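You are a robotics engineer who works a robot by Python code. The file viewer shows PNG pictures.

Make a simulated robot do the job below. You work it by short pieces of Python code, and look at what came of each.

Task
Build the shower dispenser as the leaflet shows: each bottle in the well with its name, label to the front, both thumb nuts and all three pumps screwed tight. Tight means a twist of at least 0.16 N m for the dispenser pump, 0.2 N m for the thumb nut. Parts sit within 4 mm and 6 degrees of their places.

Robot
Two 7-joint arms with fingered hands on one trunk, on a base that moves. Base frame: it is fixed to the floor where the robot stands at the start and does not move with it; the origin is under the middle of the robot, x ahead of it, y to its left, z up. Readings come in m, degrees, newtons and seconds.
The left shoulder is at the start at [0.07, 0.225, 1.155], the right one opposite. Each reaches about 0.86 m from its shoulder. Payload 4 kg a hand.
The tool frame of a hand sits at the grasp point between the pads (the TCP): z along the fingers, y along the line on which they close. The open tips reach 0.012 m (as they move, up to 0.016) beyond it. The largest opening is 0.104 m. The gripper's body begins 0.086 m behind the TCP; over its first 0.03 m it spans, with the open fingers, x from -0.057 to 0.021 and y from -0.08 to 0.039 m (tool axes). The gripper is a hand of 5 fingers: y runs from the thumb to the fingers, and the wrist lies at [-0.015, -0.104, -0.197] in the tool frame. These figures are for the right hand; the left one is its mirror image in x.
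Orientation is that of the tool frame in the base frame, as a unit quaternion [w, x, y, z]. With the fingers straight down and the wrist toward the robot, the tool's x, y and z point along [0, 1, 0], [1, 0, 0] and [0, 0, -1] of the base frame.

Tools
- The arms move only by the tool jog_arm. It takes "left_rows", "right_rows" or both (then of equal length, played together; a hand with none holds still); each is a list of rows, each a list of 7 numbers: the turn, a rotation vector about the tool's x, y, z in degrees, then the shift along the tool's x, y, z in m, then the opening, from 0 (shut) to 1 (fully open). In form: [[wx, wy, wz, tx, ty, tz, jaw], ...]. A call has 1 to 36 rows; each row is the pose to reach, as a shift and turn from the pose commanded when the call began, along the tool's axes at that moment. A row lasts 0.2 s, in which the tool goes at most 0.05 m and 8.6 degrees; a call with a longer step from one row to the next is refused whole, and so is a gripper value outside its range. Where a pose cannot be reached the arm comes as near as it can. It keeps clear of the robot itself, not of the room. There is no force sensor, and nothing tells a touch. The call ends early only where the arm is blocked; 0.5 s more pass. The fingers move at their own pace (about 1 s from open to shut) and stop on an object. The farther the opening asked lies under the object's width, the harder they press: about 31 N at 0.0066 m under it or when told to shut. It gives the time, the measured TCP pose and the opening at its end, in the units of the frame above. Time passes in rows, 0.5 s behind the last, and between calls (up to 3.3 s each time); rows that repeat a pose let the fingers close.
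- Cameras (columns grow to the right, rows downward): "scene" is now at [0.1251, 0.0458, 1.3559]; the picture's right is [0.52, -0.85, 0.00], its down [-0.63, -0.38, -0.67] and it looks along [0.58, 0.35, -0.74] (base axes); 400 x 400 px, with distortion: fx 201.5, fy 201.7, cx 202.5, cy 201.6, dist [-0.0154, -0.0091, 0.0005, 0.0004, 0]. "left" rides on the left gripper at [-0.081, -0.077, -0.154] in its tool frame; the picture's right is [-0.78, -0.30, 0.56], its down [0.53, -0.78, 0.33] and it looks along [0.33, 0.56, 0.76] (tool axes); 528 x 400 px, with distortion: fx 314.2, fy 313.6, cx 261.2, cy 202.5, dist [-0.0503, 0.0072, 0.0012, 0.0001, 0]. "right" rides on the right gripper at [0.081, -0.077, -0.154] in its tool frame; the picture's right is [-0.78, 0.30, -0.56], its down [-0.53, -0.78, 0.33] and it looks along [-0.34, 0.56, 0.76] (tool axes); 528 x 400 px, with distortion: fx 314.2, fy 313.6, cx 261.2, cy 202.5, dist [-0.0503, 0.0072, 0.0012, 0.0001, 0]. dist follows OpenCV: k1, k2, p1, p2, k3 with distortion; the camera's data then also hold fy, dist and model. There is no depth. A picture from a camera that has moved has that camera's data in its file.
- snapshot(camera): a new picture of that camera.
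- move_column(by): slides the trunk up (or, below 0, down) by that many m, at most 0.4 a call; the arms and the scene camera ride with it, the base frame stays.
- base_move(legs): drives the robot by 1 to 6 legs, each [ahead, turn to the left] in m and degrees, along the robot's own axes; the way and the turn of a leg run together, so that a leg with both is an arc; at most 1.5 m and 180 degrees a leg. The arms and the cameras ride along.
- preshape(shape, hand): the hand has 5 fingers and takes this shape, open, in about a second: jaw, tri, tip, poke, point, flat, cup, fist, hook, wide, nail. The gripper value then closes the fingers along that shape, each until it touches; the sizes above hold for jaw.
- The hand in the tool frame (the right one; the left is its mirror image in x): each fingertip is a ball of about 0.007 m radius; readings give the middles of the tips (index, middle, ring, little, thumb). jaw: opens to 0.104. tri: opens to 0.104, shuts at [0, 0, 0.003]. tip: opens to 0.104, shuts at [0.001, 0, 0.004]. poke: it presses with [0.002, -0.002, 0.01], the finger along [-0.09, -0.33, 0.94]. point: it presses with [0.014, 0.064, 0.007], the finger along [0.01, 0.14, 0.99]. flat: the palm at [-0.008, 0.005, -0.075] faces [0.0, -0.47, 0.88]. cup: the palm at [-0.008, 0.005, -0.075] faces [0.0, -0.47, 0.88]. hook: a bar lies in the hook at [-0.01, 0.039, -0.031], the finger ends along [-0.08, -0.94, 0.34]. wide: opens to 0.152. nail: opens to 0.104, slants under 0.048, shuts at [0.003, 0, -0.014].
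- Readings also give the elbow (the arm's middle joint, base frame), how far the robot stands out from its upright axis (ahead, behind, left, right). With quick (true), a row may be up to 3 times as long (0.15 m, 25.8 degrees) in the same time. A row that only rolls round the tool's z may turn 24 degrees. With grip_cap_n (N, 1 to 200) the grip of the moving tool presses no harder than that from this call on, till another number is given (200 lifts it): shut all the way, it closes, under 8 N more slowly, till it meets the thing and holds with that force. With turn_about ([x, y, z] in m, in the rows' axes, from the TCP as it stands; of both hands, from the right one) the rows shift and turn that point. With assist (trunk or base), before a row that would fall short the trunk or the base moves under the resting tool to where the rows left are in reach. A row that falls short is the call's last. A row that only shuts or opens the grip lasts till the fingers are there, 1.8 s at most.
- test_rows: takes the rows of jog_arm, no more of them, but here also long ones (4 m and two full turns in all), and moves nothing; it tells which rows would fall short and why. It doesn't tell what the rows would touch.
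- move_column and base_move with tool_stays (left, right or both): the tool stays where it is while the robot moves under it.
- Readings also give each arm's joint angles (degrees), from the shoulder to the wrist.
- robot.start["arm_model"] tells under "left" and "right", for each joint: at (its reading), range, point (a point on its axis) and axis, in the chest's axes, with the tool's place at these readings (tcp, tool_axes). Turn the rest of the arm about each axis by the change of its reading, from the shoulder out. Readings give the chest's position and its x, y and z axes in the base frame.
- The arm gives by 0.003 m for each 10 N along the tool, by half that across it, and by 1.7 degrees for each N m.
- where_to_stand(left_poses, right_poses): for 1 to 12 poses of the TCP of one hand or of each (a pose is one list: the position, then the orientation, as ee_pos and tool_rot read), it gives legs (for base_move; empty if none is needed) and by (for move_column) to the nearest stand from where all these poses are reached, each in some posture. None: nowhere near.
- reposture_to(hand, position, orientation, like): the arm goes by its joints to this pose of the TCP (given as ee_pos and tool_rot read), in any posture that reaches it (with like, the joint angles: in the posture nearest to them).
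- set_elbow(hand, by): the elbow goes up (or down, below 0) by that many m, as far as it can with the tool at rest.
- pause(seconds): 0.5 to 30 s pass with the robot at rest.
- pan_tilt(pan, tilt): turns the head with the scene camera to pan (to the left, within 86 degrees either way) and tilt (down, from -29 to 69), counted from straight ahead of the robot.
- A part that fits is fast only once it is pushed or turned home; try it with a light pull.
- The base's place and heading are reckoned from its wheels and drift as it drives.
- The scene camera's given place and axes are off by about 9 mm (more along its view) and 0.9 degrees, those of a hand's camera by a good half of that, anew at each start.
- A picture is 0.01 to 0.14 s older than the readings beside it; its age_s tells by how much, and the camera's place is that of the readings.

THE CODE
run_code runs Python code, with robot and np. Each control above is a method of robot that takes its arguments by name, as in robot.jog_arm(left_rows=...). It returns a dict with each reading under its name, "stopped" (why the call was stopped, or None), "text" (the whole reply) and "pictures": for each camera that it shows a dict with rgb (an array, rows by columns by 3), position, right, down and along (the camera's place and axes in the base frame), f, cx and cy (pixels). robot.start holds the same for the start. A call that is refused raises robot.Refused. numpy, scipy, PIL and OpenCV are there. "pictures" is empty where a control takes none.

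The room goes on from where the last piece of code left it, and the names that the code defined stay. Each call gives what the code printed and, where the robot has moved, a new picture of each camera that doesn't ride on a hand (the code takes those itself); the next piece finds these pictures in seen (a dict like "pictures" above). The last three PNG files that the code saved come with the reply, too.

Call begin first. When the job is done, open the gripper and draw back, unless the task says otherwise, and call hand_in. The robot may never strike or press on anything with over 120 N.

Request:
begin()

```text
The code runs in /workdir/runs/start0.
time_s: 0.0
left_ee_pos: [0.3906, 0.4598, 1.1017]
left_tool_rot: [0.0, 0.708, 0.706, 0.0]
left_width: 0.1035
left_shape: jaw
left_fingertips: [[-0.0059, 0.0576, 0.0028], [0.0115, 0.0592, 0.004], [0.0285, 0.0597, 0.0], [0.0429, 0.0574, -0.0189], [-0.0002, -0.0583, 0.0015]]
left_joint angles: [-9.7, 75.9, 50.9, 118.8, 83.1, -97.5, 17.7]
left_elbow: [0.0695, 0.55, 1.0873]
right_ee_pos: [0.4398, -0.321, 1.1518]
right_tool_rot: [-0.001, 0.707, 0.708, 0.001]
right_width: 0.1033
right_shape: jaw
right_fingertips: [[0.0065, 0.0589, 0.0031], [-0.0107, 0.0596, 0.0042], [-0.0278, 0.0586, 0.0004], [-0.0434, 0.0574, -0.0186], [-0.0005, -0.06, 0.0023]]
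right_joint angles: [102.5, 75.0, -63.3, 121.8, -93.6, 95.8, -134.8]
right_elbow: [0.1681, -0.5369, 1.185]
trunk travel left (down, up): [-0.65, 0.29]
robot x, y, heading: [-0.0028, 0.001, 0.2]
stands out: [0.516, 0.27, 0.615, 0.612]
chest position: [0.0005, -0.0, 1.155]
chest axes: [[1.0, 0.0, -0.0001], [0.0, 1.0, 0.0], [0.0001, 0.0, 1.0]]
head pan, tilt: [31.4, 47.6]
at 0 s; pictures: scene
```

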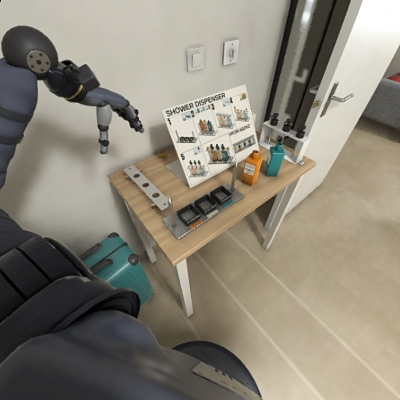

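```python
import numpy as np, json
from PIL import Image
s=robot.start
print(s.keys())
print(s['text'])
print(json.dumps(s['arm_model'],default=lambda o:o.tolist() if hasattr(o,'tolist') else str(o)))
for k,v in s['pictures'].items():
    print(k,{a:(b if a!='rgb' else b.shape) for a,b in v.items()})
im=Image.fromarray(s['pictures']['scene']['rgb'])
im.crop((90,60,330,300)).resize((1200,1200),Image.LANCZOS).save('a.png')
for c in ['left','right']:
    r=robot.snapshot(camera=c)
    print(r.keys()); 
    v=r['pictures'][c];print({a:(b if a!='rgb' else b.shape) for a,b in v.items()})
    Image.fromarray(v['rgb']).resize((1056,800),Image.LANCZOS).save(c+'.png')
```

```text
dict_keys(['stopped', 'text', 'time_s', 'left_ee_pos', 'left_tool_rot', 'left_width', 'left_shape', 'left_fingertips', 'left_joint angles', 'left_elbow', 'right_ee_pos', 'right_tool_rot', 'right_width', 'right_shape', 'right_fingertips', 'right_joint angles', 'right_elbow', 'trunk travel left (down, up)', 'robot x, y, heading', 'stands out', 'chest position', 'chest axes', 'head pan, tilt', 'pictures', 'arm_model'])
time_s: 0.0
left_ee_pos: [0.3906, 0.4598, 1.1017]
left_tool_rot: [0.0, 0.708, 0.706, 0.0]
left_width: 0.1035
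left_shape: jaw
left_fingertips: [[-0.0059, 0.0576, 0.0028], [0.0115, 0.0592, 0.004], [0.0285, 0.0597, 0.0], [0.0429, 0.0574, -0.0189], [-0.0002, -0.0583, 0.0015]]
left_joint angles: [-9.7, 75.9, 50.9, 118.8, 83.1, -97.5, 17.7]
left_elbow: [0.0695, 0.55, 1.0873]
right_ee_pos: [0.4398, -0.321, 1.1518]
right_tool_rot: [-0.001, 0.707, 0.708, 0.001]
right_width: 0.1033
right_shape: jaw
right_fingertips: [[0.0065, 0.0589, 0.0031], [-0.0107, 0.0596, 0.0042], [-0.0278, 0.0586, 0.0004], [-0.0434, 0.0574, -0.0186], [-0.0005, -0.06, 0.0023]]
right_joint angles: [102.5, 75.0, -63.3, 121.8, -93.6, 95.8, -134.8]
right_elbow: [0.1681, -0.5369, 1.185]
trunk travel left (down, up): [-0.65, 0.29]
robot x, y, heading: [-0.0028, 0.001, 0.2]
stands out: [0.516, 0.27, 0.615, 0.612]
chest position: [0.0005, -0.0, 1.155]
chest axes: [[1.0, 0.0, -0.0001], [0.0, 1.0, 0.0], [0.0001, 0.0, 1.0]]
head pan, tilt: [31.4, 47.6]
{"left": {"at": [-9.75, 75.88, 50.92, 118.83, 83.12, -97.47, 17.67], "range": [[-66.0, 170.0], [-23.0, 147.0], [-147.0, 147.0], [2.0, 144.0], [-164.0, 164.0], [-115.0, 115.0], [-172.0, 172.0]], "point": [[0.0699, 0.1549, 0.0001], [0.0699, 0.2249, 0.0001], [0.0658, 0.321, -0.0237], [0.0712, 0.5488, -0.0666], [0.1448, 0.5377, 0.0021], [0.2872, 0.4741, 0.1438], [0.3203, 0.474, 0.0999]], "axis": [[0.0, -1.0, 0.0], [0.9856, 0.0, -0.1692], [0.0413, -0.9698, 0.2405], [0.6616, -0.1538, -0.7339], [-0.6759, 0.3017, -0.6724], [-0.2433, -0.9526, -0.1828], [-0.6019, 0.0005, 0.7985]], "slides": [false, false, false, false, false, false, false], "tcp": [0.3917, 0.459, -0.0534], "tool_axes": [[0.001, 1.0, 0.0002], [1.0, -0.001, 0.0001], [0.0001, 0.0002, -1.0]]}, "right": {"at": [102.54, 75.05, -63.27, 121.78, -93.64, 95.77, -134.83], "range": [[-66.0, 170.0], [-23.0, 147.0], [-147.0, 147.0], [2.0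, 144.0], [-164.0, 164.0], [-115.0, 115.0], [-172.0, 172.0]], "point": [[0.0699, -0.1551, 0.0001], [0.0699, -0.2251, 0.0001], [0.0948, -0.3207, 0.0056], [0.1679, -0.5393, 0.0311], [0.2296, -0.4834, 0.0885], [0.3351, -0.3348, 0.1946], [0.3682, -0.3348, 0.1507]], "axis": [[0.0, -1.0, 0.0], [0.2173, 0.0, -0.9761], [0.2519, -0.9661, 0.056], [-0.6183, -0.1161, 0.7774], [0.5002, 0.7047, 0.5031], [-0.5658, 0.7058, -0.4262], [0.6019, 0.0003, -0.7986]], "slides": [false, false, false, false, false, false, false], "tcp": [0.4395, -0.3197, -0.0026], "tool_axes": [[0.0008, 1.0, 0.001], [1.0, -0.0008, 0.0001], [0.0001, 0.001, -1.0]]}}
scene {'position': array([0.1251, 0.0458, 1.3559]), 'right': array([ 0.5208, -0.8537,  0.    ]), 'down': array([-0.6303, -0.3845, -0.6745]), 'along': array([ 0.5758,  0.3513, -0.7383]), 'f': 201.5, 'cx': 202.5, 'cy': 201.6, 'fy': 201.7, 'dist': array([-0.0154, -0.0091,  0.0005,  0.0004,  0.    ]), 'model': 'radial', 'age_s': 0.091, 'rgb': (400, 400, 3)}
right {'position': array([ 0.362 , -0.2392,  1.306 ]), 'right': array([ 0.2958, -0.7771,  0.5555]), 'down': array([-0.7774, -0.5338, -0.3328]), 'along': array([ 0.5551, -0.3333, -0.762 ]), 'f': 314.2, 'cx': 261.2, 'cy': 202.5, 'fy': 313.6, 'dist': array([-0.0503,  0.0072,  0.0012,  0.0001,  0.    ]), 'model': 'radial', 'age_s': 0.092, 'rgb': (400, 528, 3)}
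left {'position': array([0.3156, 0.3778, 1.256 ]), 'right': array([-0.2959, -0.7765, -0.5564]), 'down': array([-0.7759,  0.5351, -0.3342]), 'along': array([ 0.5572,  0.3328, -0.7608]), 'f': 314.2, 'cx': 261.2, 'cy': 202.5, 'fy': 313.6, 'dist': array([-0.0503,  0.0072,  0.0012,  0.0001,  0.    ]), 'model': 'radial', 'age_s': 0.093, 'rgb': (400, 528, 3)}
dict_keys(['stopped', 'text', 'taken', 'pictures'])
{'position': array([0.3156, 0.3778, 1.256 ]), 'right': array([-0.2959, -0.7765, -0.5564]), 'down': array([-0.7759,  0.5351, -0.3342]), 'along': array([ 0.5572,  0.3328, -0.7608]), 'f': 314.2, 'cx': 261.2, 'cy': 202.5, 'fy': 313.6, 'dist': array([-0.0503,  0.0072,  0.0012,  0.0001,  0.    ]), 'model': 'radial', 'age_s': 0.093, 'rgb': (400, 528, 3)}
dict_keys(['stopped', 'text', 'taken', 'pictures'])
{'position': array([ 0.362 , -0.2392,  1.306 ]), 'right': array([ 0.2958, -0.7771,  0.5555]), 'down': array([-0.7774, -0.5338, -0.3328]), 'along': array([ 0.5551, -0.3333, -0.762 ]), 'f': 314.2, 'cx': 261.2, 'cy': 202.5, 'fy': 313.6, 'dist': array([-0.0503,  0.0072,  0.0012,  0.0001,  0.    ]), 'model': 'radial', 'age_s': 0.092, 'rgb': (400, 528, 3)}
at 0 s; pictures: a.png, left.png, right.png
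```

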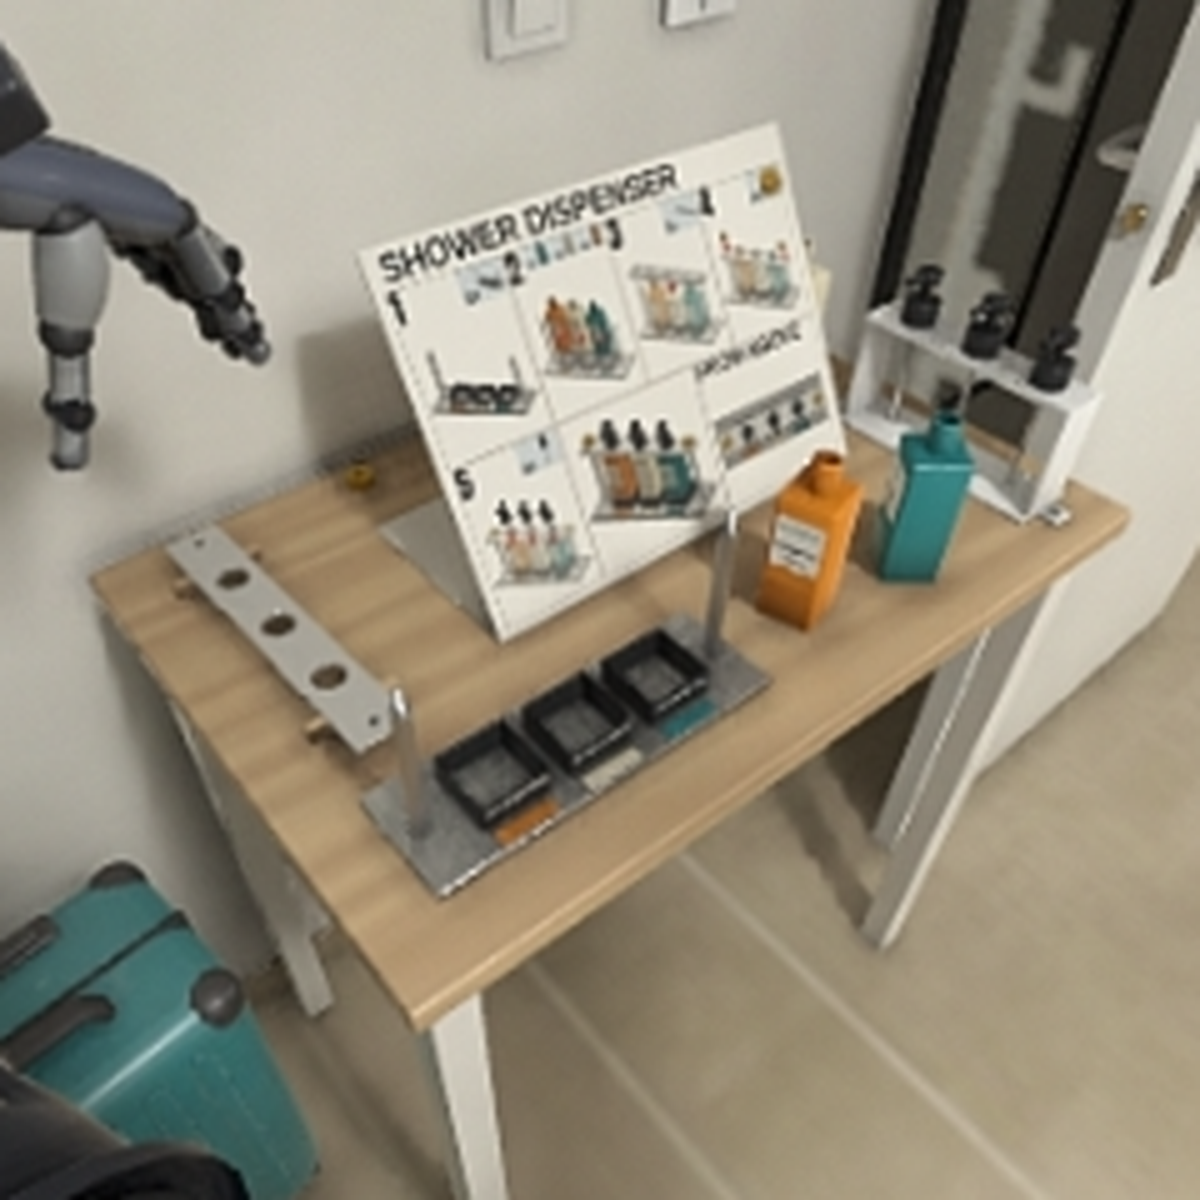

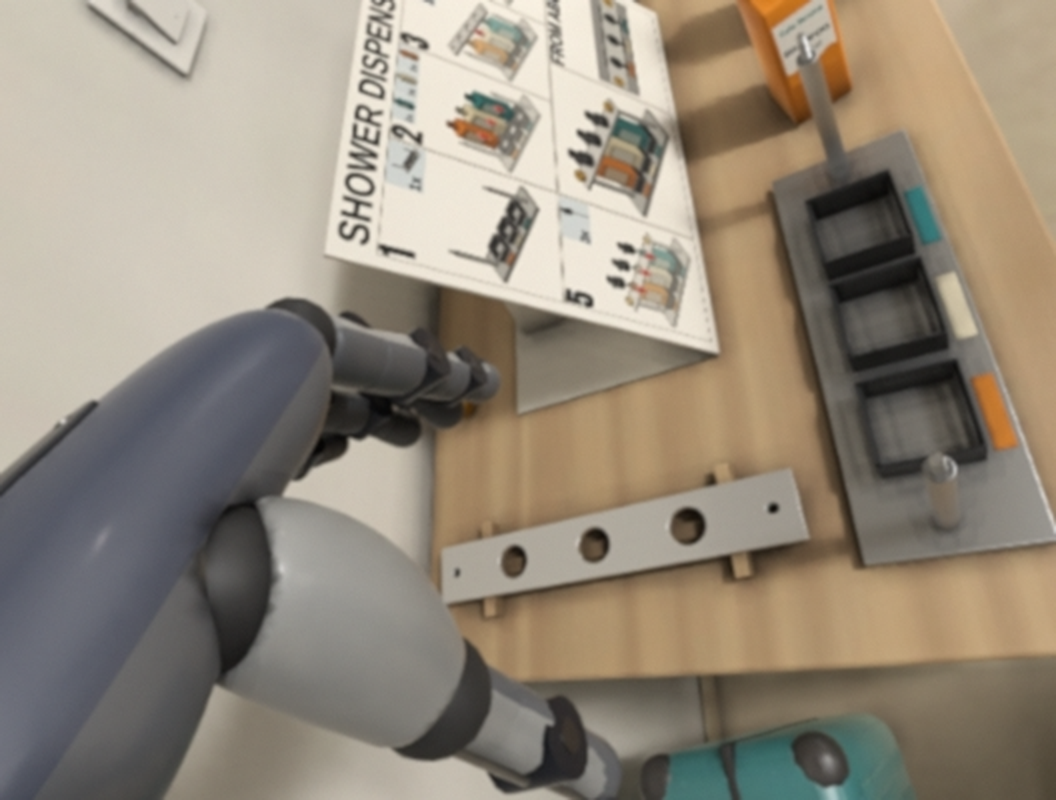

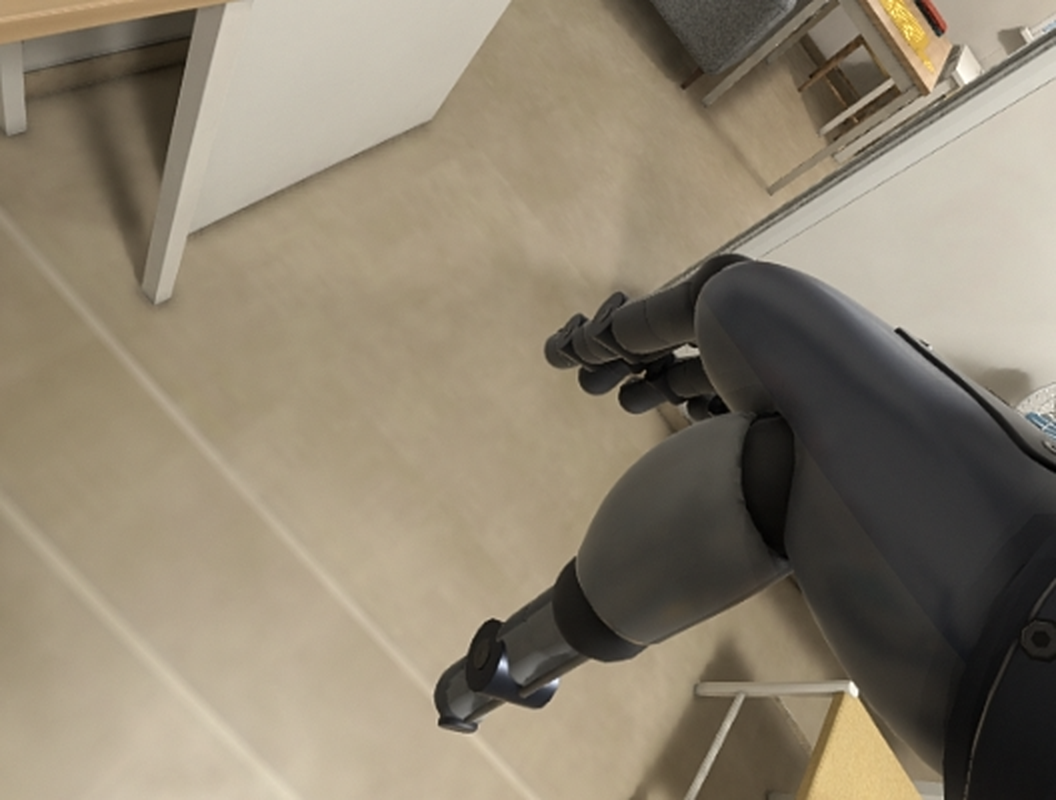

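```python
import cv2, time
from scipy.spatial.transform import Rotation as Rot
np.set_printoptions(precision=4,suppress=True,linewidth=150)
def Kof(c): return np.array([[c['f'],0,c['cx']],[0,c.get('fy',c['f']),c['cy']],[0,0,1.]])
def Rof(c):
    R=np.array([c['right'],c['down'],c['along']]).T
    u,_,vt=np.linalg.svd(R); return u@vt
def ray(c,u,v):
    p=cv2.undistortPoints(np.array([[[u,v]]],float),Kof(c),np.array(c['dist']))[0,0]
    d=Rof(c)@np.array([p[0],p[1],1.]); return np.array(c['position']),d/np.linalg.norm(d)
def onz(c,u,v,z):
    o,d=ray(c,u,v); return o+d*(z-o[2])/d[2]
def proj(c,P):
    P=np.atleast_2d(np.array(P,float)); X=(P-c['position'])@Rof(c)
    p,_=cv2.projectPoints(X,np.zeros(3),np.zeros(3),Kof(c),np.array(c['dist'])); return p[:,0,:]
def tri(*obs):
    A=np.zeros((3,3));b=np.zeros(3);rs=[]
    for c,u,v in obs:
        o,d=ray(c,u,v);M=np.eye(3)-np.outer(d,d);A+=M;b+=M@o;rs.append((o,M))
    p=np.linalg.solve(A,b); return p,[round(float(np.linalg.norm(M@(p-o))),4) for o,M in rs]
S0=robot.start['pictures']['scene'];L0=robot.start['pictures']['left']
sc=lambda x,y:(S0,90+x/5-.4,60+y/5-.4)
lf=lambda x,y:(L0,x/2-.25,y/2-.25)
for n,a,b in [('base fl',(443,893),(1058,541)),('base bl',(362,800),(866,563)),('base fr',(772,681),(904,131)),('leaf bl',(503,640),(718,353)),('leaf tl',(357,250),(326,254)),('postL',(398,690),(940,465)),('postR',(733,510),(803,38)),('plate hole',(374,721),(773,508)),('plate hole2',(199,543),(457,573))]:
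    print(n,*tri(sc(*a),lf(*b)))
```

```text
base fl [0.3664 0.2936 0.8121] [0.0113, 0.0113]
base bl [0.401  0.3871 0.8059] [0.0108, 0.0108]
base fr [0.662  0.1898 0.8016] [0.0028, 0.0028]
leaf bl [0.5965 0.3983 0.7903] [0.0078, 0.0078]
leaf tl [0.7003 0.5822 1.0277] [0.002, 0.002]
postL [0.4008 0.3343 0.9422] [0.0107, 0.0107]
postR [0.6656 0.2419 0.9387] [0.0022, 0.0022]
plate hole [0.4573 0.4195 0.8134] [0.0103, 0.0103]
plate hole2 [0.5398 0.6828 0.8127] [0.0134, 0.0134]
at 0 s; pictures: none, as the robot has not moved
```

```python
for n,a in [('fl',(415,1020)),('fr',(1130,513)),('bl',(90,578)),('nut',(361,477)),('nut2',(1055,514)),('orange',(790,615)),('teal',(910,575)),('rack',(1025,520)),('rack2',(850,420))]:
    print(n,onz(*sc(*a),0.795))
for n,a in [('leg fl',(187,316)),('leg fr',(266,250)),('suitcase',(153,295))]:
    print(n,onz(S0,*a,0))
ims=[]
for pan,tilt in [(80,45),(0,45),(-45,45),(-86,45),(0,10),(30,47)]:
    r=robot.pan_tilt(pan=pan,tilt=tilt)
    r=robot.snapshot(camera='scene'); ims.append(r['pictures']['scene'])
Image.fromarray(np.vstack([np.hstack([i['rgb'] for i in ims[:3]]),np.hstack([i['rgb'] for i in ims[3:]])])).save('a.png')
print(r['text'])
```

```text
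fl [0.3055 0.2592 0.795 ]
fr [ 1.0457 -0.0053  0.795 ]
bl [0.4811 0.7418 0.795 ]
nut [0.7189 0.6365 0.795 ]
nut2 [1.0071 0.054  0.795 ]
orange [0.7502 0.209  0.795 ]
teal [0.8519 0.1407 0.795 ]
rack [0.9831 0.0755 0.795 ]
rack2 [1.0592 0.2724 0.795 ]
leg fl [0.3377 0.2851 0.    ]
leg fr [1.0116 0.0297 0.    ]
suitcase [0.3236 0.5398 0.    ]
taken
at 10 s; pictures: scene, a.png
```

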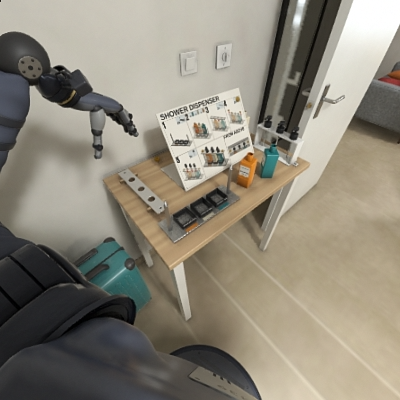

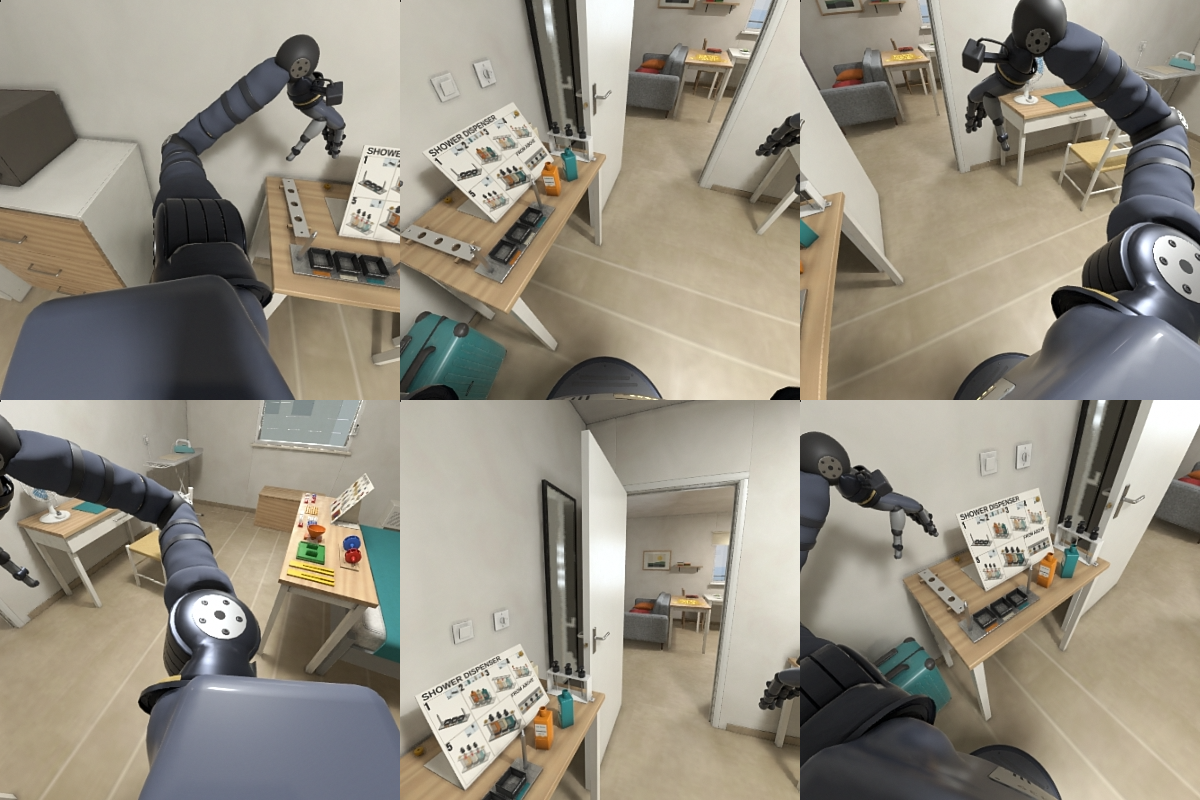

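```python
R0=robot.start['pictures']['right']
for n,a in [('door bottom a',(190,235)),('door hinge',(432,120)),('leg fr',(157,303)),('leg br',(12,135))]:
    print(n,onz(R0,a[0]/2,a[1]/2,0))
for n,a in [('door edge',(188,100)),('door edge',(188,290))]:
    o,d=ray(ims[4],*a);print(n,o,d/d[0])
o,d=ray(S0,300,130);print(o,d/d[0])
th=np.radians(70.3);ex=np.array([np.cos(th),np.sin(th),0]);ey=np.array([-np.sin(th),np.cos(th),0])
O=np.array([0.676,0.127,0])
for n,p in [('door',onz(R0,95,117.5,0)),('hinge',onz(R0,216,60,0)),('base fl',[.3664,.2936,0]),('base fr',[.662,.19,0]),('nut',[.719,.637,0]),('rack',[1.02,.17,0])]:
    p=np.array(p)-O;print(n,p@ex,p@ey)
```

```text
door bottom a [1.1848 0.0747 0.    ]
door hinge [ 2.0093 -0.1907  0.    ]
leg fr [1.0038 0.0329 0.    ]
leg br [1.1513 0.4429 0.    ]
door edge [0.1556 0.0002 1.4219] [1.     0.0683 0.3045]
door edge [0.1556 0.0002 1.4219] [ 1.      0.0802 -0.6658]
[0.1251 0.0458 1.3559] [ 1.      0.0692 -0.4713]
door 0.12231286527391333 -0.4966757918108423
hinge 0.15036736172987364 -1.3622980863762002
base fl 0.05248430075789931 0.3476393507270925
base fr 0.05459331070523524 0.03441758890802271
nut 0.4946450739663319 0.1314353483688543
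rack 0.15644400232445788 -0.3093707713031485
at 10 s; pictures: none, as the robot has not moved
```

```python
r=robot.move_column(by=0.08)
r=robot.base_move(legs=[[0,-21],[0.544,0],[0,91.3]])
print(r['text'])
r=robot.pan_tilt(pan=0,tilt=50)
S=robot.snapshot(camera='scene')['pictures']['scene']
Image.fromarray(S['rgb']).resize((1200,1200),Image.LANCZOS).save('a.png')
for c in ['left','right']:
    v=robot.snapshot(camera=c)['pictures'][c]
    globals()[c[0].upper()+'1']=v
    Image.fromarray(v['rgb']).resize((1056,800),Image.LANCZOS).save(c+'.png')
S1=S
```

```text
time_s: 19.6
left_ee_pos: [0.2218, 0.339, 1.1825]
left_tool_rot: [0.0, 0.187, 0.982, -0.001]
left_width: 0.1035
left_shape: jaw
left_fingertips: [[-0.0059, 0.0576, 0.0028], [0.0115, 0.0592, 0.004], [0.0285, 0.0597, 0.0], [0.0429, 0.0574, -0.0189], [-0.0002, -0.0583, 0.0015]]
left_joint angles: [-9.7, 76.0, 50.9, 118.7, 83.2, -97.5, 17.7]
left_elbow: [0.0193, 0.0708, 1.1661]
right_ee_pos: [0.963, 0.0965, 1.2323]
right_tool_rot: [-0.001, 0.187, 0.982, 0.0]
right_width: 0.1033
right_shape: jaw
right_fingertips: [[0.0065, 0.0589, 0.0031], [-0.0107, 0.0596, 0.0042], [-0.0278, 0.0586, 0.0004], [-0.0434, 0.0574, -0.0186], [-0.0005, -0.06, 0.0023]]
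right_joint angles: [102.7, 75.0, -63.4, 121.7, -93.6, 95.8, -134.9]
right_elbow: [1.0653, -0.2371, 1.2668]
trunk travel left (down, up): [-0.73, 0.21]
robot x, y, heading: [0.5084, -0.1926, 68.7]
stands out: [0.516, 0.27, 0.615, 0.612]
chest position: [0.5041, -0.1947, 1.2345]
chest axes: [[0.367, 0.9302, -0.0002], [-0.9302, 0.367, 0.0001], [0.0002, 0.0001, 1.0]]
head pan, tilt: [29.9, 46.9]
at 21 s; pictures: scene, a.png, left.png, right.png
```

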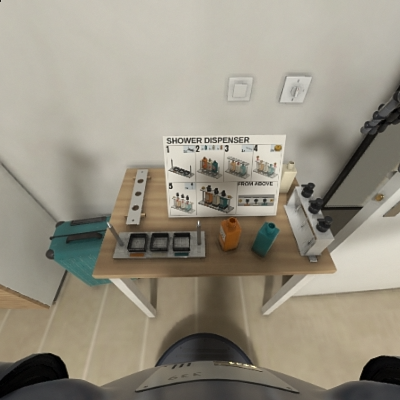

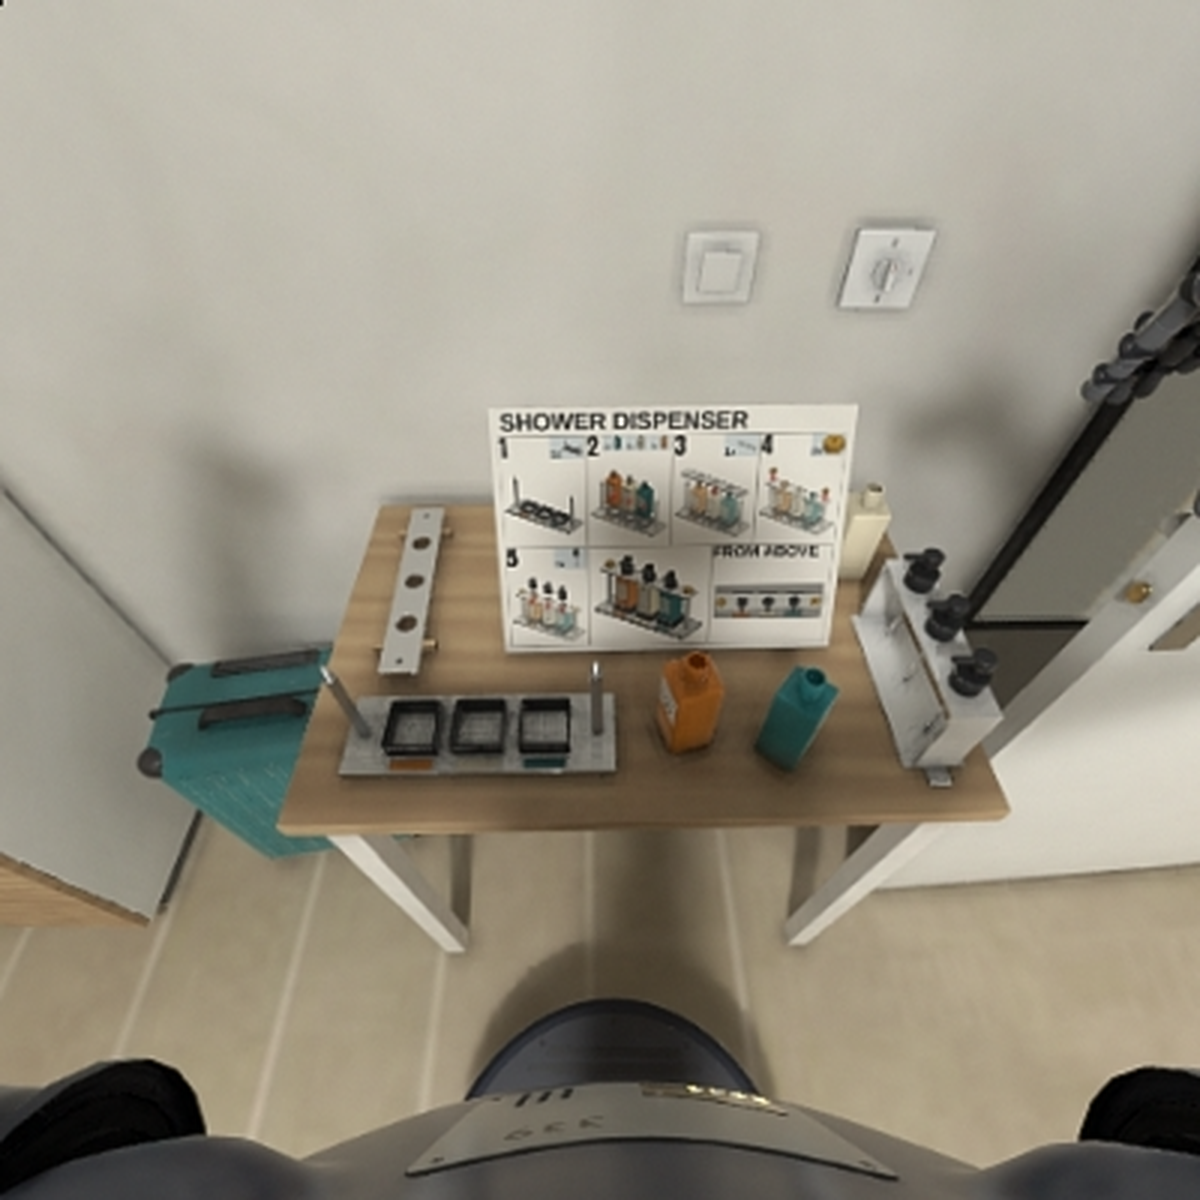

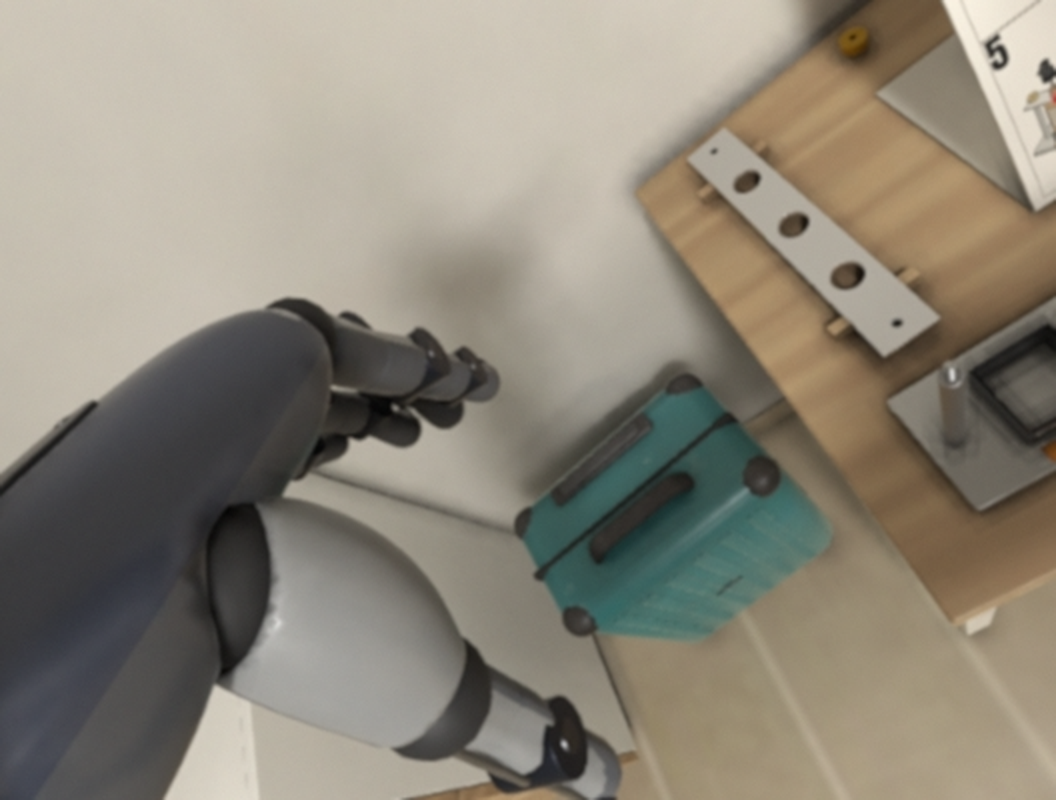

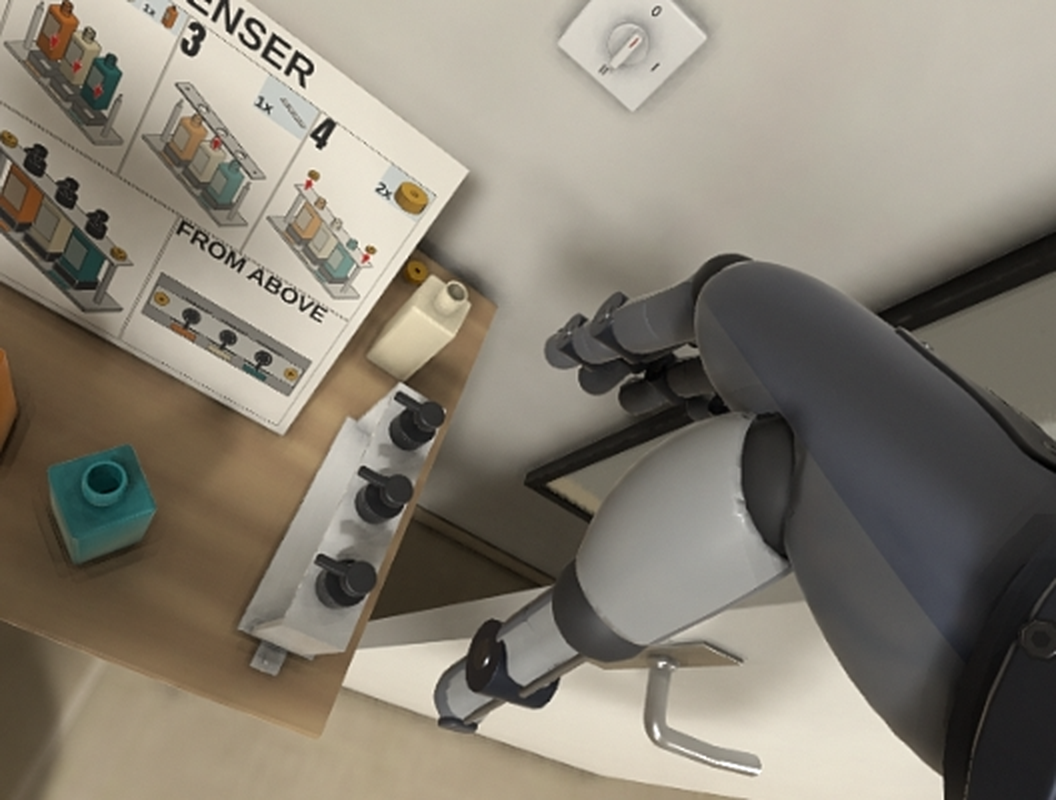

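```python
lib='''
import numpy as np, cv2, time
from PIL import Image, ImageDraw
from scipy.spatial.transform import Rotation as Rot, Slerp
A=np.array
def Rz(a): return Rot.from_euler('z',a,degrees=True).as_matrix()
def Rx(a): return Rot.from_euler('x',a,degrees=True).as_matrix()
def Ry(a): return Rot.from_euler('y',a,degrees=True).as_matrix()
def q2R(q): return Rot.from_quat([q[1],q[2],q[3],q[0]]).as_matrix()
def R2q(R):
    q=Rot.from_matrix(R).as_quat(); return [float(q[3]),float(q[0]),float(q[1]),float(q[2])]
def rv(R): return Rot.from_matrix(R).as_rotvec(degrees=True)
def unit(v): v=A(v,float); return v/np.linalg.norm(v)
DOWN=A([[0,1,0],[1,0,0],[0,0,-1.]]).T
def toW(p): return WR.T@(A(p,float)-WO)
def toB(p): return WR@A(p,float)+WO
def upd(r):
    global ST
    if 'left_ee_pos' in r: ST=r
    if r.get('stopped'): print('STOPPED:',r['stopped'])
    return r
def pose(h): return toW(ST[h+'_ee_pos']),WR.T@q2R(ST[h+'_tool_rot'])
def camW(c):
    c=dict(c); c['position']=toW(c['position'])
    for k in('right','down','along'): c[k]=WR.T@A(c[k])
    return c
def snap(cam):
    c=camW(robot.snapshot(camera=cam)['pictures'][cam]); c['cam']=cam
    if cam!='scene': c['tool']=pose(cam)
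    c['chest']=(toW(ST['chest position']),WR.T@A(ST['chest axes']).T); c['head']=ST['head pan, tilt']
    SHOTS.append(c); c['id']=len(SHOTS)-1
    return c
def show(c,name='a.png',box=None,k=2,pts=None,gain=1,lines=None,grid=False):
    im=Image.fromarray(np.clip(255*(c['rgb']/255.)**(1/gain),0,255).astype('uint8'))
    if box is None: box=(0,0,im.size[0],im.size[1])
    box=[int(b) for b in box]
    im=im.crop(box).resize((int((box[2]-box[0])*k),int((box[3]-box[1])*k)),Image.BICUBIC)
    d=ImageDraw.Draw(im)
    f=lambda u,v:((u+.5-box[0])*k,(v+.5-box[1])*k)
    if pts is not None:
        for u,v in proj(c,pts):
            x,y=f(u,v); d.ellipse((x-2,y-2,x+2,y+2),fill=(255,0,0))
    if lines is not None:
        for L in lines: d.line([f(u,v) for u,v in proj(c,L)],fill=(0,255,0),width=1)
    if name: im.save(name)
    return im
def px(c,x,y,box=(0,0),k=2): return c,box[0]+x/k-.5,box[1]+y/k-.5
def status(h=None):
    for h in ([h] if h else ['left','right']):
        p,R=pose(h); print(h,'p',p,'z',R[:,2].round(3),'y',R[:,1].round(3),'w',ST[h+'_width'],'q',ST[h+'_joint angles'],'elb',toW(ST[h+'_elbow']).round(3))
    print('t',ST['time_s'],'chest',toW(ST['chest position']))
def interp(p0,R0,wps,v=0.03,w=6.):
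    out=[]
    for p1,R1 in wps:
        p1=A(p1,float); d=rv(R0.T@R1)
        n=max(1,int(np.ceil(max(np.linalg.norm(p1-p0)/v,np.linalg.norm(d)/w)-1e-6)))
        for i in range(1,n+1): out.append((p0+(p1-p0)*i/n,R0@Rot.from_rotvec(d*i/n,degrees=True).as_matrix()))
        p0,R0=p1,R1
    return out
def mkrows(p0,R0,path,jaw):
    return [[float(x) for x in list(rv(R0.T@R))+list(R0.T@(p-p0))+[jaw]] for p,R in path]
def sync(h): CMD[h]=pose(h)
def play(h,path,jaw=None,**kw):
    if jaw is not None: JAW[h]=float(jaw)
    for i in range(0,len(path),36):
        seg=path[i:i+36]; p0,R0=CMD[h]
        r=upd(robot.jog_arm(**{h+'_rows':mkrows(p0,R0,seg,JAW[h])},**kw))
        if r['stopped']:
            print(r['text'].split('time_s')[0]); sync(h); return False
        CMD[h]=seg[-1]
    p,R=pose(h); e=np.linalg.norm(p-CMD[h][0]); a=np.linalg.norm(rv(R.T@CMD[h][1]))
    if e>0.004 or a>2.5: print('  off',h,p-CMD[h][0],rv(R@CMD[h][1].T),r['text'].split('time_s')[0])
    return True
def go(h,p=None,R=None,jaw=None,v=0.03,w=6.,**kw):
    p0,R0=CMD[h]
    return play(h,interp(p0,R0,[(p0 if p is None else p,R0 if R is None else R)],v,w),jaw,**kw)
def via(h,wps,jaw=None,v=0.03,w=6.,**kw):
    return play(h,interp(*CMD[h],wps,v,w),jaw,**kw)
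def rel(h,d,jaw=None,v=0.03,**kw): return go(h,CMD[h][0]+A(d,float),None,jaw,v,**kw)
def grip(h,jaw,n=1,**kw):
    play(h,[CMD[h]]*n,jaw,**kw); return ST[h+'_width']
def test(h,wps):
    p0,R0=CMD[h]
    r=robot.test_rows(**{h+'_rows':mkrows(p0,R0,[(A(p,float),R) for p,R in wps],JAW[h])}); print(r['text']); return r
def repost(h,p,R,like=None):
    kw={} if like is None else {'like':[float(x) for x in like]}
    r=upd(robot.reposture_to(hand=h,position=[float(x) for x in toB(p)],orientation=R2q(WR@R),**kw)); sync(h); return r
def column(by,**kw):
    r=upd(robot.move_column(by=float(by),**kw)); sync('left'); sync('right'); return r
def shape(h,s):
    r=upd(robot.preshape(shape=s,hand=h)); JAW[h]=1.; return r
def head(p,t): return upd(robot.pan_tilt(pan=p,tilt=t))
'''
open('lib.py','w').write(lib); exec(lib)
r=robot.pause(seconds=0.5)
cx=A(r['chest axes'])[0]; WR=Rz(np.degrees(np.arctan2(cx[1],cx[0]))); WO=A(r['chest position'])*[1,1,0]
SHOTS=[];CMD={};JAW={'left':1.,'right':1.}
upd(r);sync('left');sync('right');status()
s1,l1,r1=snap('scene'),snap('left'),snap('right')
for n,a,b in [('table fr',(1009,813),(322,735)),('teal neck',(815,677),(105,478)),('cream neck',(874,487),(456,291)),('pump1',(985,660),(361,577)),('pump2',(956,603),(400,488)),('pump3',(934,555),(432,412)),('leaf tr',(858,404),(469,172)),('leaf br',(828,645),(283,434))]:
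    print(n,*tri(px(s1,*a,k=3),px(r1,*b)))
for n,a,b in [('table fl',(277,828),(955,620)),('table bl',(381,505),(637,190)),('postL',(324,668),(950,368)),('hole1',(398,660),(897,322)),('hole2',(427,515),(714,151)),('leaf bl',(507,653),(1035,210)),('base fl',(339,772),(980,509))]:
    print(n,*tri(px(s1,*a,k=3),px(l1,*b)))
print('nutL',onz(*px(l1,853,38),0.81),'nutR',onz(*px(r1,416,270),0.81))
```

```text
left p [0.393  0.4585 1.1825] z [ 0.  0. -1.] y [1. 0. 0.] w 0.1035 q [-9.7, 76.0, 50.9, 118.7, 83.2, -97.5, 17.7] elb [0.073 0.546 1.169]
right p [ 0.4393 -0.32    1.2323] z [ 0.  0. -1.] y [1. 0. 0.] w 0.1033 q [102.7, 75.0, -63.5, 121.7, -93.6, 95.8, -134.8] elb [ 0.167 -0.538  1.267]
t 21.4 chest [0.     0.     1.2345]
table fr [ 0.3863 -0.4361  0.7854] [0.0021, 0.0021]
teal neck [ 0.4576 -0.1929  0.9506] [0.0046, 0.0046]
cream neck [ 0.7356 -0.327   0.9562] [0.0046, 0.0046]
pump1 [ 0.4764 -0.3633  0.9506] [0.0045, 0.0045]
pump2 [ 0.5475 -0.3603  0.9531] [0.0044, 0.0044]
pump3 [ 0.6123 -0.3555  0.9612] [0.0058, 0.0058]
leaf tr [ 0.7323 -0.2703  1.0737] [0.0046, 0.0046]
leaf br [ 0.5947 -0.2751  0.8155] [0.0041, 0.0041]
table fl [0.3567 0.3593 0.7902] [0.0108, 0.0108]
table bl [0.902  0.3789 0.7734] [0.005, 0.005]
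postL [0.4663 0.2865 0.9318] [0.0086, 0.0086]
hole1 [0.5649 0.2673 0.8067] [0.0073, 0.0073]
hole2 [0.855  0.2884 0.7939] [0.0042, 0.0042]
leaf bl [0.589  0.1335 0.7928] [0.0045, 0.0045]
base fl [0.4136 0.3035 0.8033] [0.0113, 0.0113]
nutL [0.8431 0.1245 0.81  ] nutR [ 0.8588 -0.301   0.81  ]
at 21 s; pictures: scene
```

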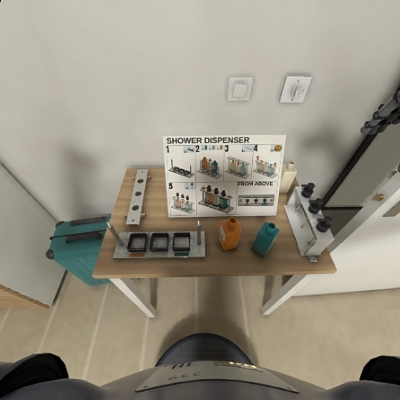

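```python
lib2='''
CT={'right':dict(p=A([0.081,-0.077,-0.154])),'left':dict(p=A([-0.081,-0.077,-0.154]))}
def viewpose(h,R,target,d,uv=(170,150)):
    c=CT[h]; dr=unit([(uv[0]-261.2)/314,(uv[1]-202.5)/314,1])
    cp=A(target,float)-d*(R@c['R']@dr); return cp-R@c['p']
def ori(yaw=0,tilt=0,roll=0): return Rz(yaw)@Ry(-tilt)@Rx(roll)@DOWN
'''
exec(lib2)
for h,c in (('left',l1),('right',r1)):
    p,R=c['tool']; CT[h]['R']=R.T@Rof(c); print(R.T@(c['position']-p),CT[h]['R'])
R=ori(10,25); p=viewpose('right',R,[0.66,-0.07,0.93],0.36,(190,150)); print(p)
test('right',[(p,R)])
```

```text
[-0.0824 -0.0773 -0.153 ] [[-0.7756  0.5366  0.3324]
 [-0.2986 -0.7758  0.5558]
 [ 0.5562  0.3318  0.7619]]
[ 0.0813 -0.0753 -0.1536] [[-0.7771 -0.533  -0.3346]
 [ 0.2946 -0.7779  0.555 ]
 [-0.5562  0.3327  0.7616]]
[ 0.4915 -0.1576  0.9937]
right hand would fall short: row 1 (row 1: joint 5 at its end (1 is at the shoulder); short by 0.032 m and 3.0 degrees; another posture of the arm reaches the last pose; with assist the robot looks for a place from which the rows are in reach)
right fingertips at the last pose, as now bent (base frame): [[0.836, 0.26, 1.016], [0.853, 0.258, 1.015], [0.869, 0.252, 1.019], [0.882, 0.24, 1.035], [0.821, 0.154, 0.967]]
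at 21 s; pictures: scene
```

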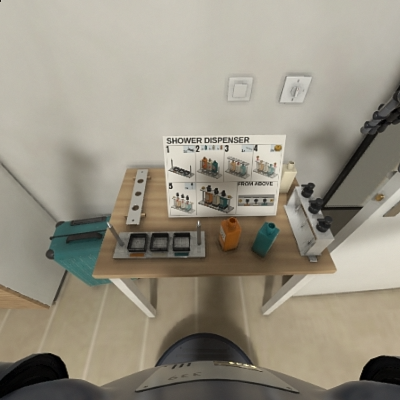

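```python
lib3='''
from scipy.optimize import least_squares
AM=robot.start['arm_model']
def rod(a,t):
    K=A([[0,-a[2],a[1]],[a[2],0,-a[0]],[-a[1],a[0],0]]); return np.eye(3)+np.sin(t)*K+(1-np.cos(t))*K@K
MM={h:dict(at=A(AM[h]['at']),ax=[unit(a) for a in AM[h]['axis']],pt=A(AM[h]['point']),tcp=A(AM[h]['tcp']),R=A(AM[h]['tool_axes']).T,rg=A(AM[h]['range'])) for h in('left','right')}
def fk(h,q,full=False):
    m=MM[h];R=np.eye(3);t=np.zeros(3);ps=[];axs=[]
    for i in range(7):
        ps.append(R@m['pt'][i]+t);axs.append(R@m['ax'][i])
        Ri=rod(m['ax'][i],np.radians(q[i]-m['at'][i])); t=t+R@(m['pt'][i]-Ri@m['pt'][i]); R=R@Ri
    p=R@m['tcp']+t;Rt=R@m['R']
    return (p,Rt,A(ps),A(axs)) if full else (p,Rt)
def chest(): return toW(ST['chest position']),WR.T@A(ST['chest axes']).T
def ik(h,p,R,q0,ch=None,it=60,center=0.15):
    cp,cR=chest() if ch is None else ch
    p=cR.T@(A(p,float)-cp);R=cR.T@R;q=A(q0,float).copy();rg=MM[h]['rg'];mid=rg.mean(1);hw=(rg[:,1]-rg[:,0])/2
    for k in range(it):
        pp,RR,ps,ax=fk(h,q,True)
        e=np.r_[p-pp,0.3*np.radians(rv(R@RR.T))]
        J=np.vstack([np.cross(ax,pp-ps).T,0.3*ax.T])
        Ji=J.T@np.linalg.inv(J@J.T+1e-4*np.eye(6))
        dq=Ji@e
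        if k<it-8:
            u=(q-mid)/hw; dq+=(np.eye(7)-np.linalg.pinv(J)@J)@(-center*u**5)
        m=np.abs(dq).max()
        if m>0.3:dq*=0.3/m
        q=np.clip(q+np.degrees(dq),rg[:,0]+1,rg[:,1]-1)
    pp,RR,ps,ax=fk(h,q,True)
    err=np.linalg.norm(np.r_[p-pp,0.3*np.radians(rv(R@RR.T))])
    return q,err,min((q-rg[:,0]).min(),(rg[:,1]-q).min()),cR@ps[3]+cp
def iks(h,p,R,n=16,ch=None):
    rng=np.random.default_rng(0);rg=MM[h]['rg'];out=[]
    for i in range(n):
        q,e,m,el=ik(h,p,R,rng.uniform(rg[:,0]*.8,rg[:,1]*.8),ch,it=70)
        if e<0.002 and not any(np.abs(q-o[0]).max()<25 for o in out): out.append((q,m,el))
    return sorted(out,key=lambda o:-o[1])
def Q(h): return A(ST[h+'_joint angles'])
'''
exec(lib3)
for h in ('left','right'):
    p,R=fk(h,Q(h));print(p+chest()[0],pose(h)[0])
for yaw,tilt in [(0,0),(10,25),(45,0),(90,0),(-45,0),(30,45)]:
    print(yaw,tilt)
    for q,m,el in iks('right',[0.47,-0.1,1.05],ori(yaw,tilt)): print('  ',q.round(0),round(m),el.round(2))
```

```text
[0.3918 0.4593 1.1817] [0.393  0.4585 1.1825]
[ 0.4396 -0.3197  1.2317] [ 0.4393 -0.32    1.2323]
0 0
   [ 103.   40. -101.  128. -121.   82.  -87.] 16 [ 0.33 -0.42  1.29]
10 25
   [ 46.  41. -57. 142.  10. -91.  62.] 2 [ 0.26 -0.43  1.06]
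   [ 22.  20. -32. 142.   1. -94.  32.] 2 [ 0.2  -0.33  0.95]
   [-61. 145.  47. 142.  19. -75. 120.] 2 [ 0.32 -0.4   1.36]
   [  85.   48.  -98.  142. -163.   84.  -88.] 1 [ 0.31 -0.46  1.21]
45 0
   [ 59.  43. -50. 123.  65. -82.  22.] 21 [ 0.29 -0.44  1.12]
   [  89.   52.  -86.  123. -107.   60. -149.] 21 [ 0.29 -0.47  1.23]
   [-50. 140.  45. 123.  81. -29.  41.] 7 [ 0.28 -0.43  1.39]
90 0
   [ 65.  42. -54. 106.  96. -81. -32.] 34 [ 0.31 -0.43  1.13]
   [ 73.  45. -65. 106. -79.  74. 147.] 25 [ 0.31 -0.45  1.17]
   [-55. 142.  45. 106. 148. -39. -61.] 5 [ 0.3  -0.42  1.38]
   [-52. 144.  41. 106. -26.  37. 114.] 3 [ 0.3  -0.41  1.39]
-45 0
   [ 118.   20. -116.  117.  -99.   92.  -42.] 23 [ 0.35 -0.32  1.37]
30 45
   [ 69.  65. -98. 141. 156.  48. -85.] 3 [ 0.22 -0.52  1.17]
   [ 54.  65. -81. 141. -20. -46.  87.] 3 [ 0.2  -0.51  1.14]
   [  -4.  -10.    3.  141. -145.   66.  147.] 3 [ 0.07 -0.17  0.91]
   [-65. 134.  29. 141. -34. -65. 130.] 1 [ 0.29 -0.45  1.32]
at 21 s; pictures: none, as the robot has not moved
```

```python
R=ori(35,10); p=viewpose('right',R,[0.66,-0.07,0.93],0.40,(200,140)); print(p, ik('right',p,R,Q('right')))
if p[2]>1.02:
    go('right',p,R); status('right'); c=snap('right'); show(c,k=2.5)
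```

```text
[ 0.5266 -0.226   1.053 ] (array([  85.3197,   70.7877,  -85.5778,  117.8784, -103.8029,   45.0451, -162.8722]), np.float64(1.9245966062787943e-16), np.float64(9.127838710284522), array([ 0.197 , -0.5302,  1.2257]))
right p [ 0.5261 -0.2265  1.053 ] z [ 0.138  0.101 -0.985] y [0.808 0.564 0.171] w 0.1037 q [74.8, 70.4, -74.2, 118.0, -105.3, 47.9, -164.0] elb [ 0.198 -0.532  1.21 ]
t 23.6 chest [-0.001  -0.001   1.2399]
at 24 s; pictures: scene, a.png
```

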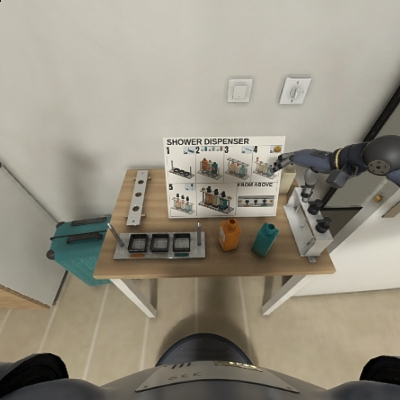

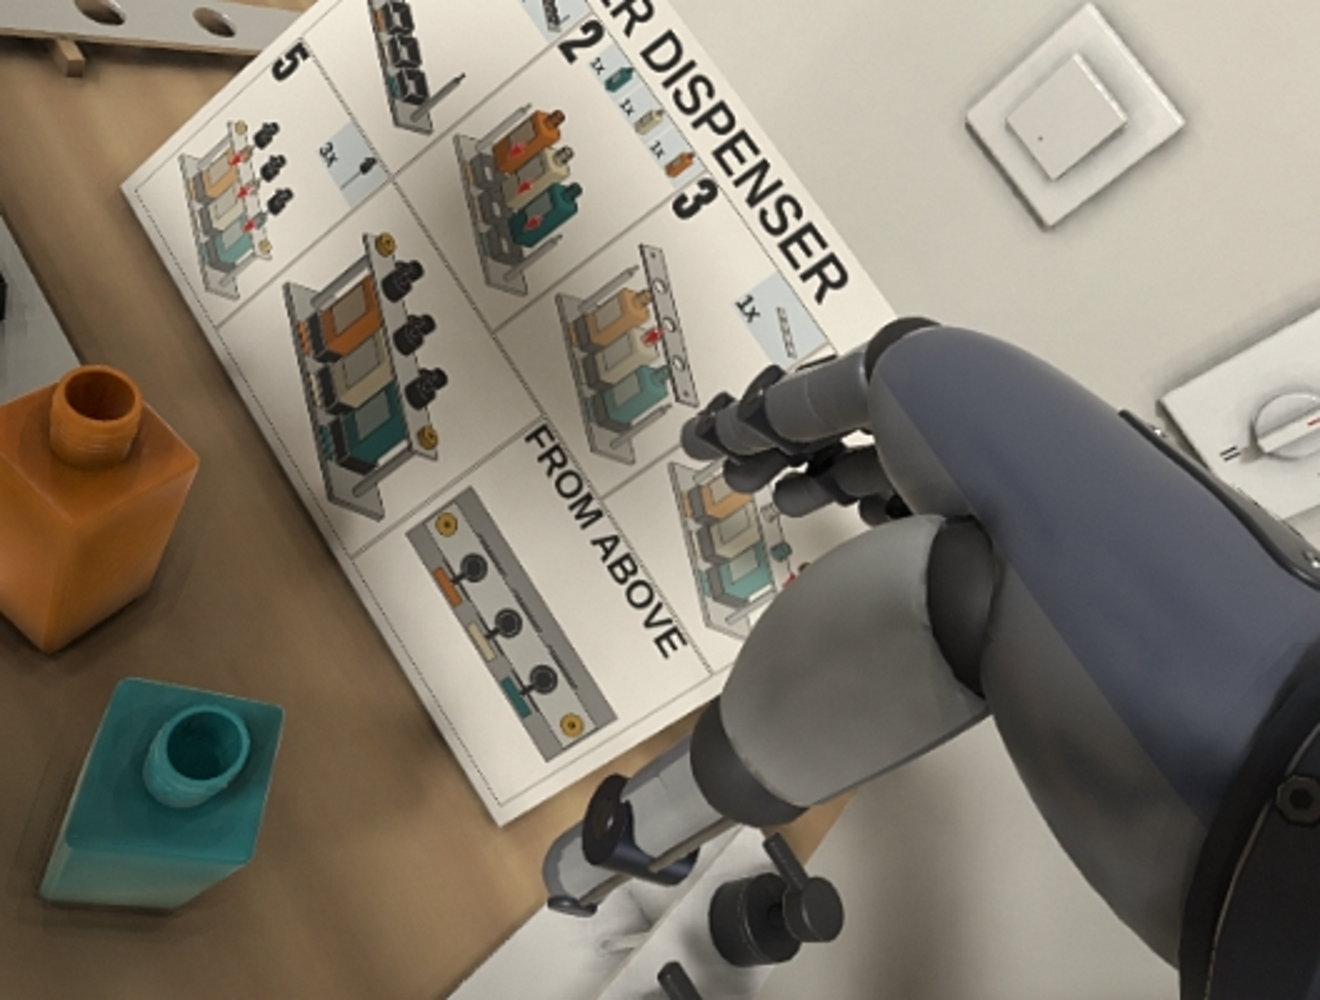

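```python
views=[([0.50,-0.10,1.08],ori(30,0)),([0.45,0.05,1.06],ori(30,-10)),([0.42,0.17,1.05],ori(20,-10)),([0.45,0.12,1.08],ori(-10,0,10)),([0.45,0.0,1.08],ori(-35,0)),([0.47,-0.15,1.10],ori(-20,0,15)),([0.45,-0.30,1.08],ori(10,-10,10)),([0.58,-0.30,1.18],ori(20,-5,0))]
q=Q('right')
for p,R in views:
    q,e,m,el=ik('right',p,R,q);print(q.round(),round(e,4),round(m),el)
test('right',views)
```

```text
[  97.   47.  -91.  120. -111.   65. -132.] 0.0 24 [ 0.3058 -0.455   1.2673]
[ 104.   17.  -98.  110. -104.   70. -113.] 0.0 34 [ 0.3817 -0.3049  1.3123]
[ 105.   -6. -100.   95. -103.   74.  -95.] 0.0 17 [ 0.3839 -0.1712  1.3239]
[ 114.   -1. -104.  106. -108.   79.  -56.] 0.0 22 [ 0.3725 -0.2033  1.3689]
[ 121.    5. -112.  110.  -92.   89.  -45.] 0.0 26 [ 0.3545 -0.235   1.4062]
[ 107.   53.  -98.  134. -118.   82.  -71.] 0.0 10 [ 0.2753 -0.4773  1.3   ]
[  92.   80.  -83.  121.  -92.   70. -144.] 0.0 23 [ 0.1458 -0.5476  1.2449]
[ 103.   59.  -83.   92.  -90.   77. -165.] 0.0 7 [ 0.2524 -0.4972  1.2862]
every row is in reach
right fingertips at the last pose, as now bent (base frame): [[0.992, 0.293, 1.172], [1.009, 0.294, 1.171], [1.026, 0.294, 1.175], [1.041, 0.293, 1.194], [0.995, 0.177, 1.183]]
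at 24 s; pictures: scene
```

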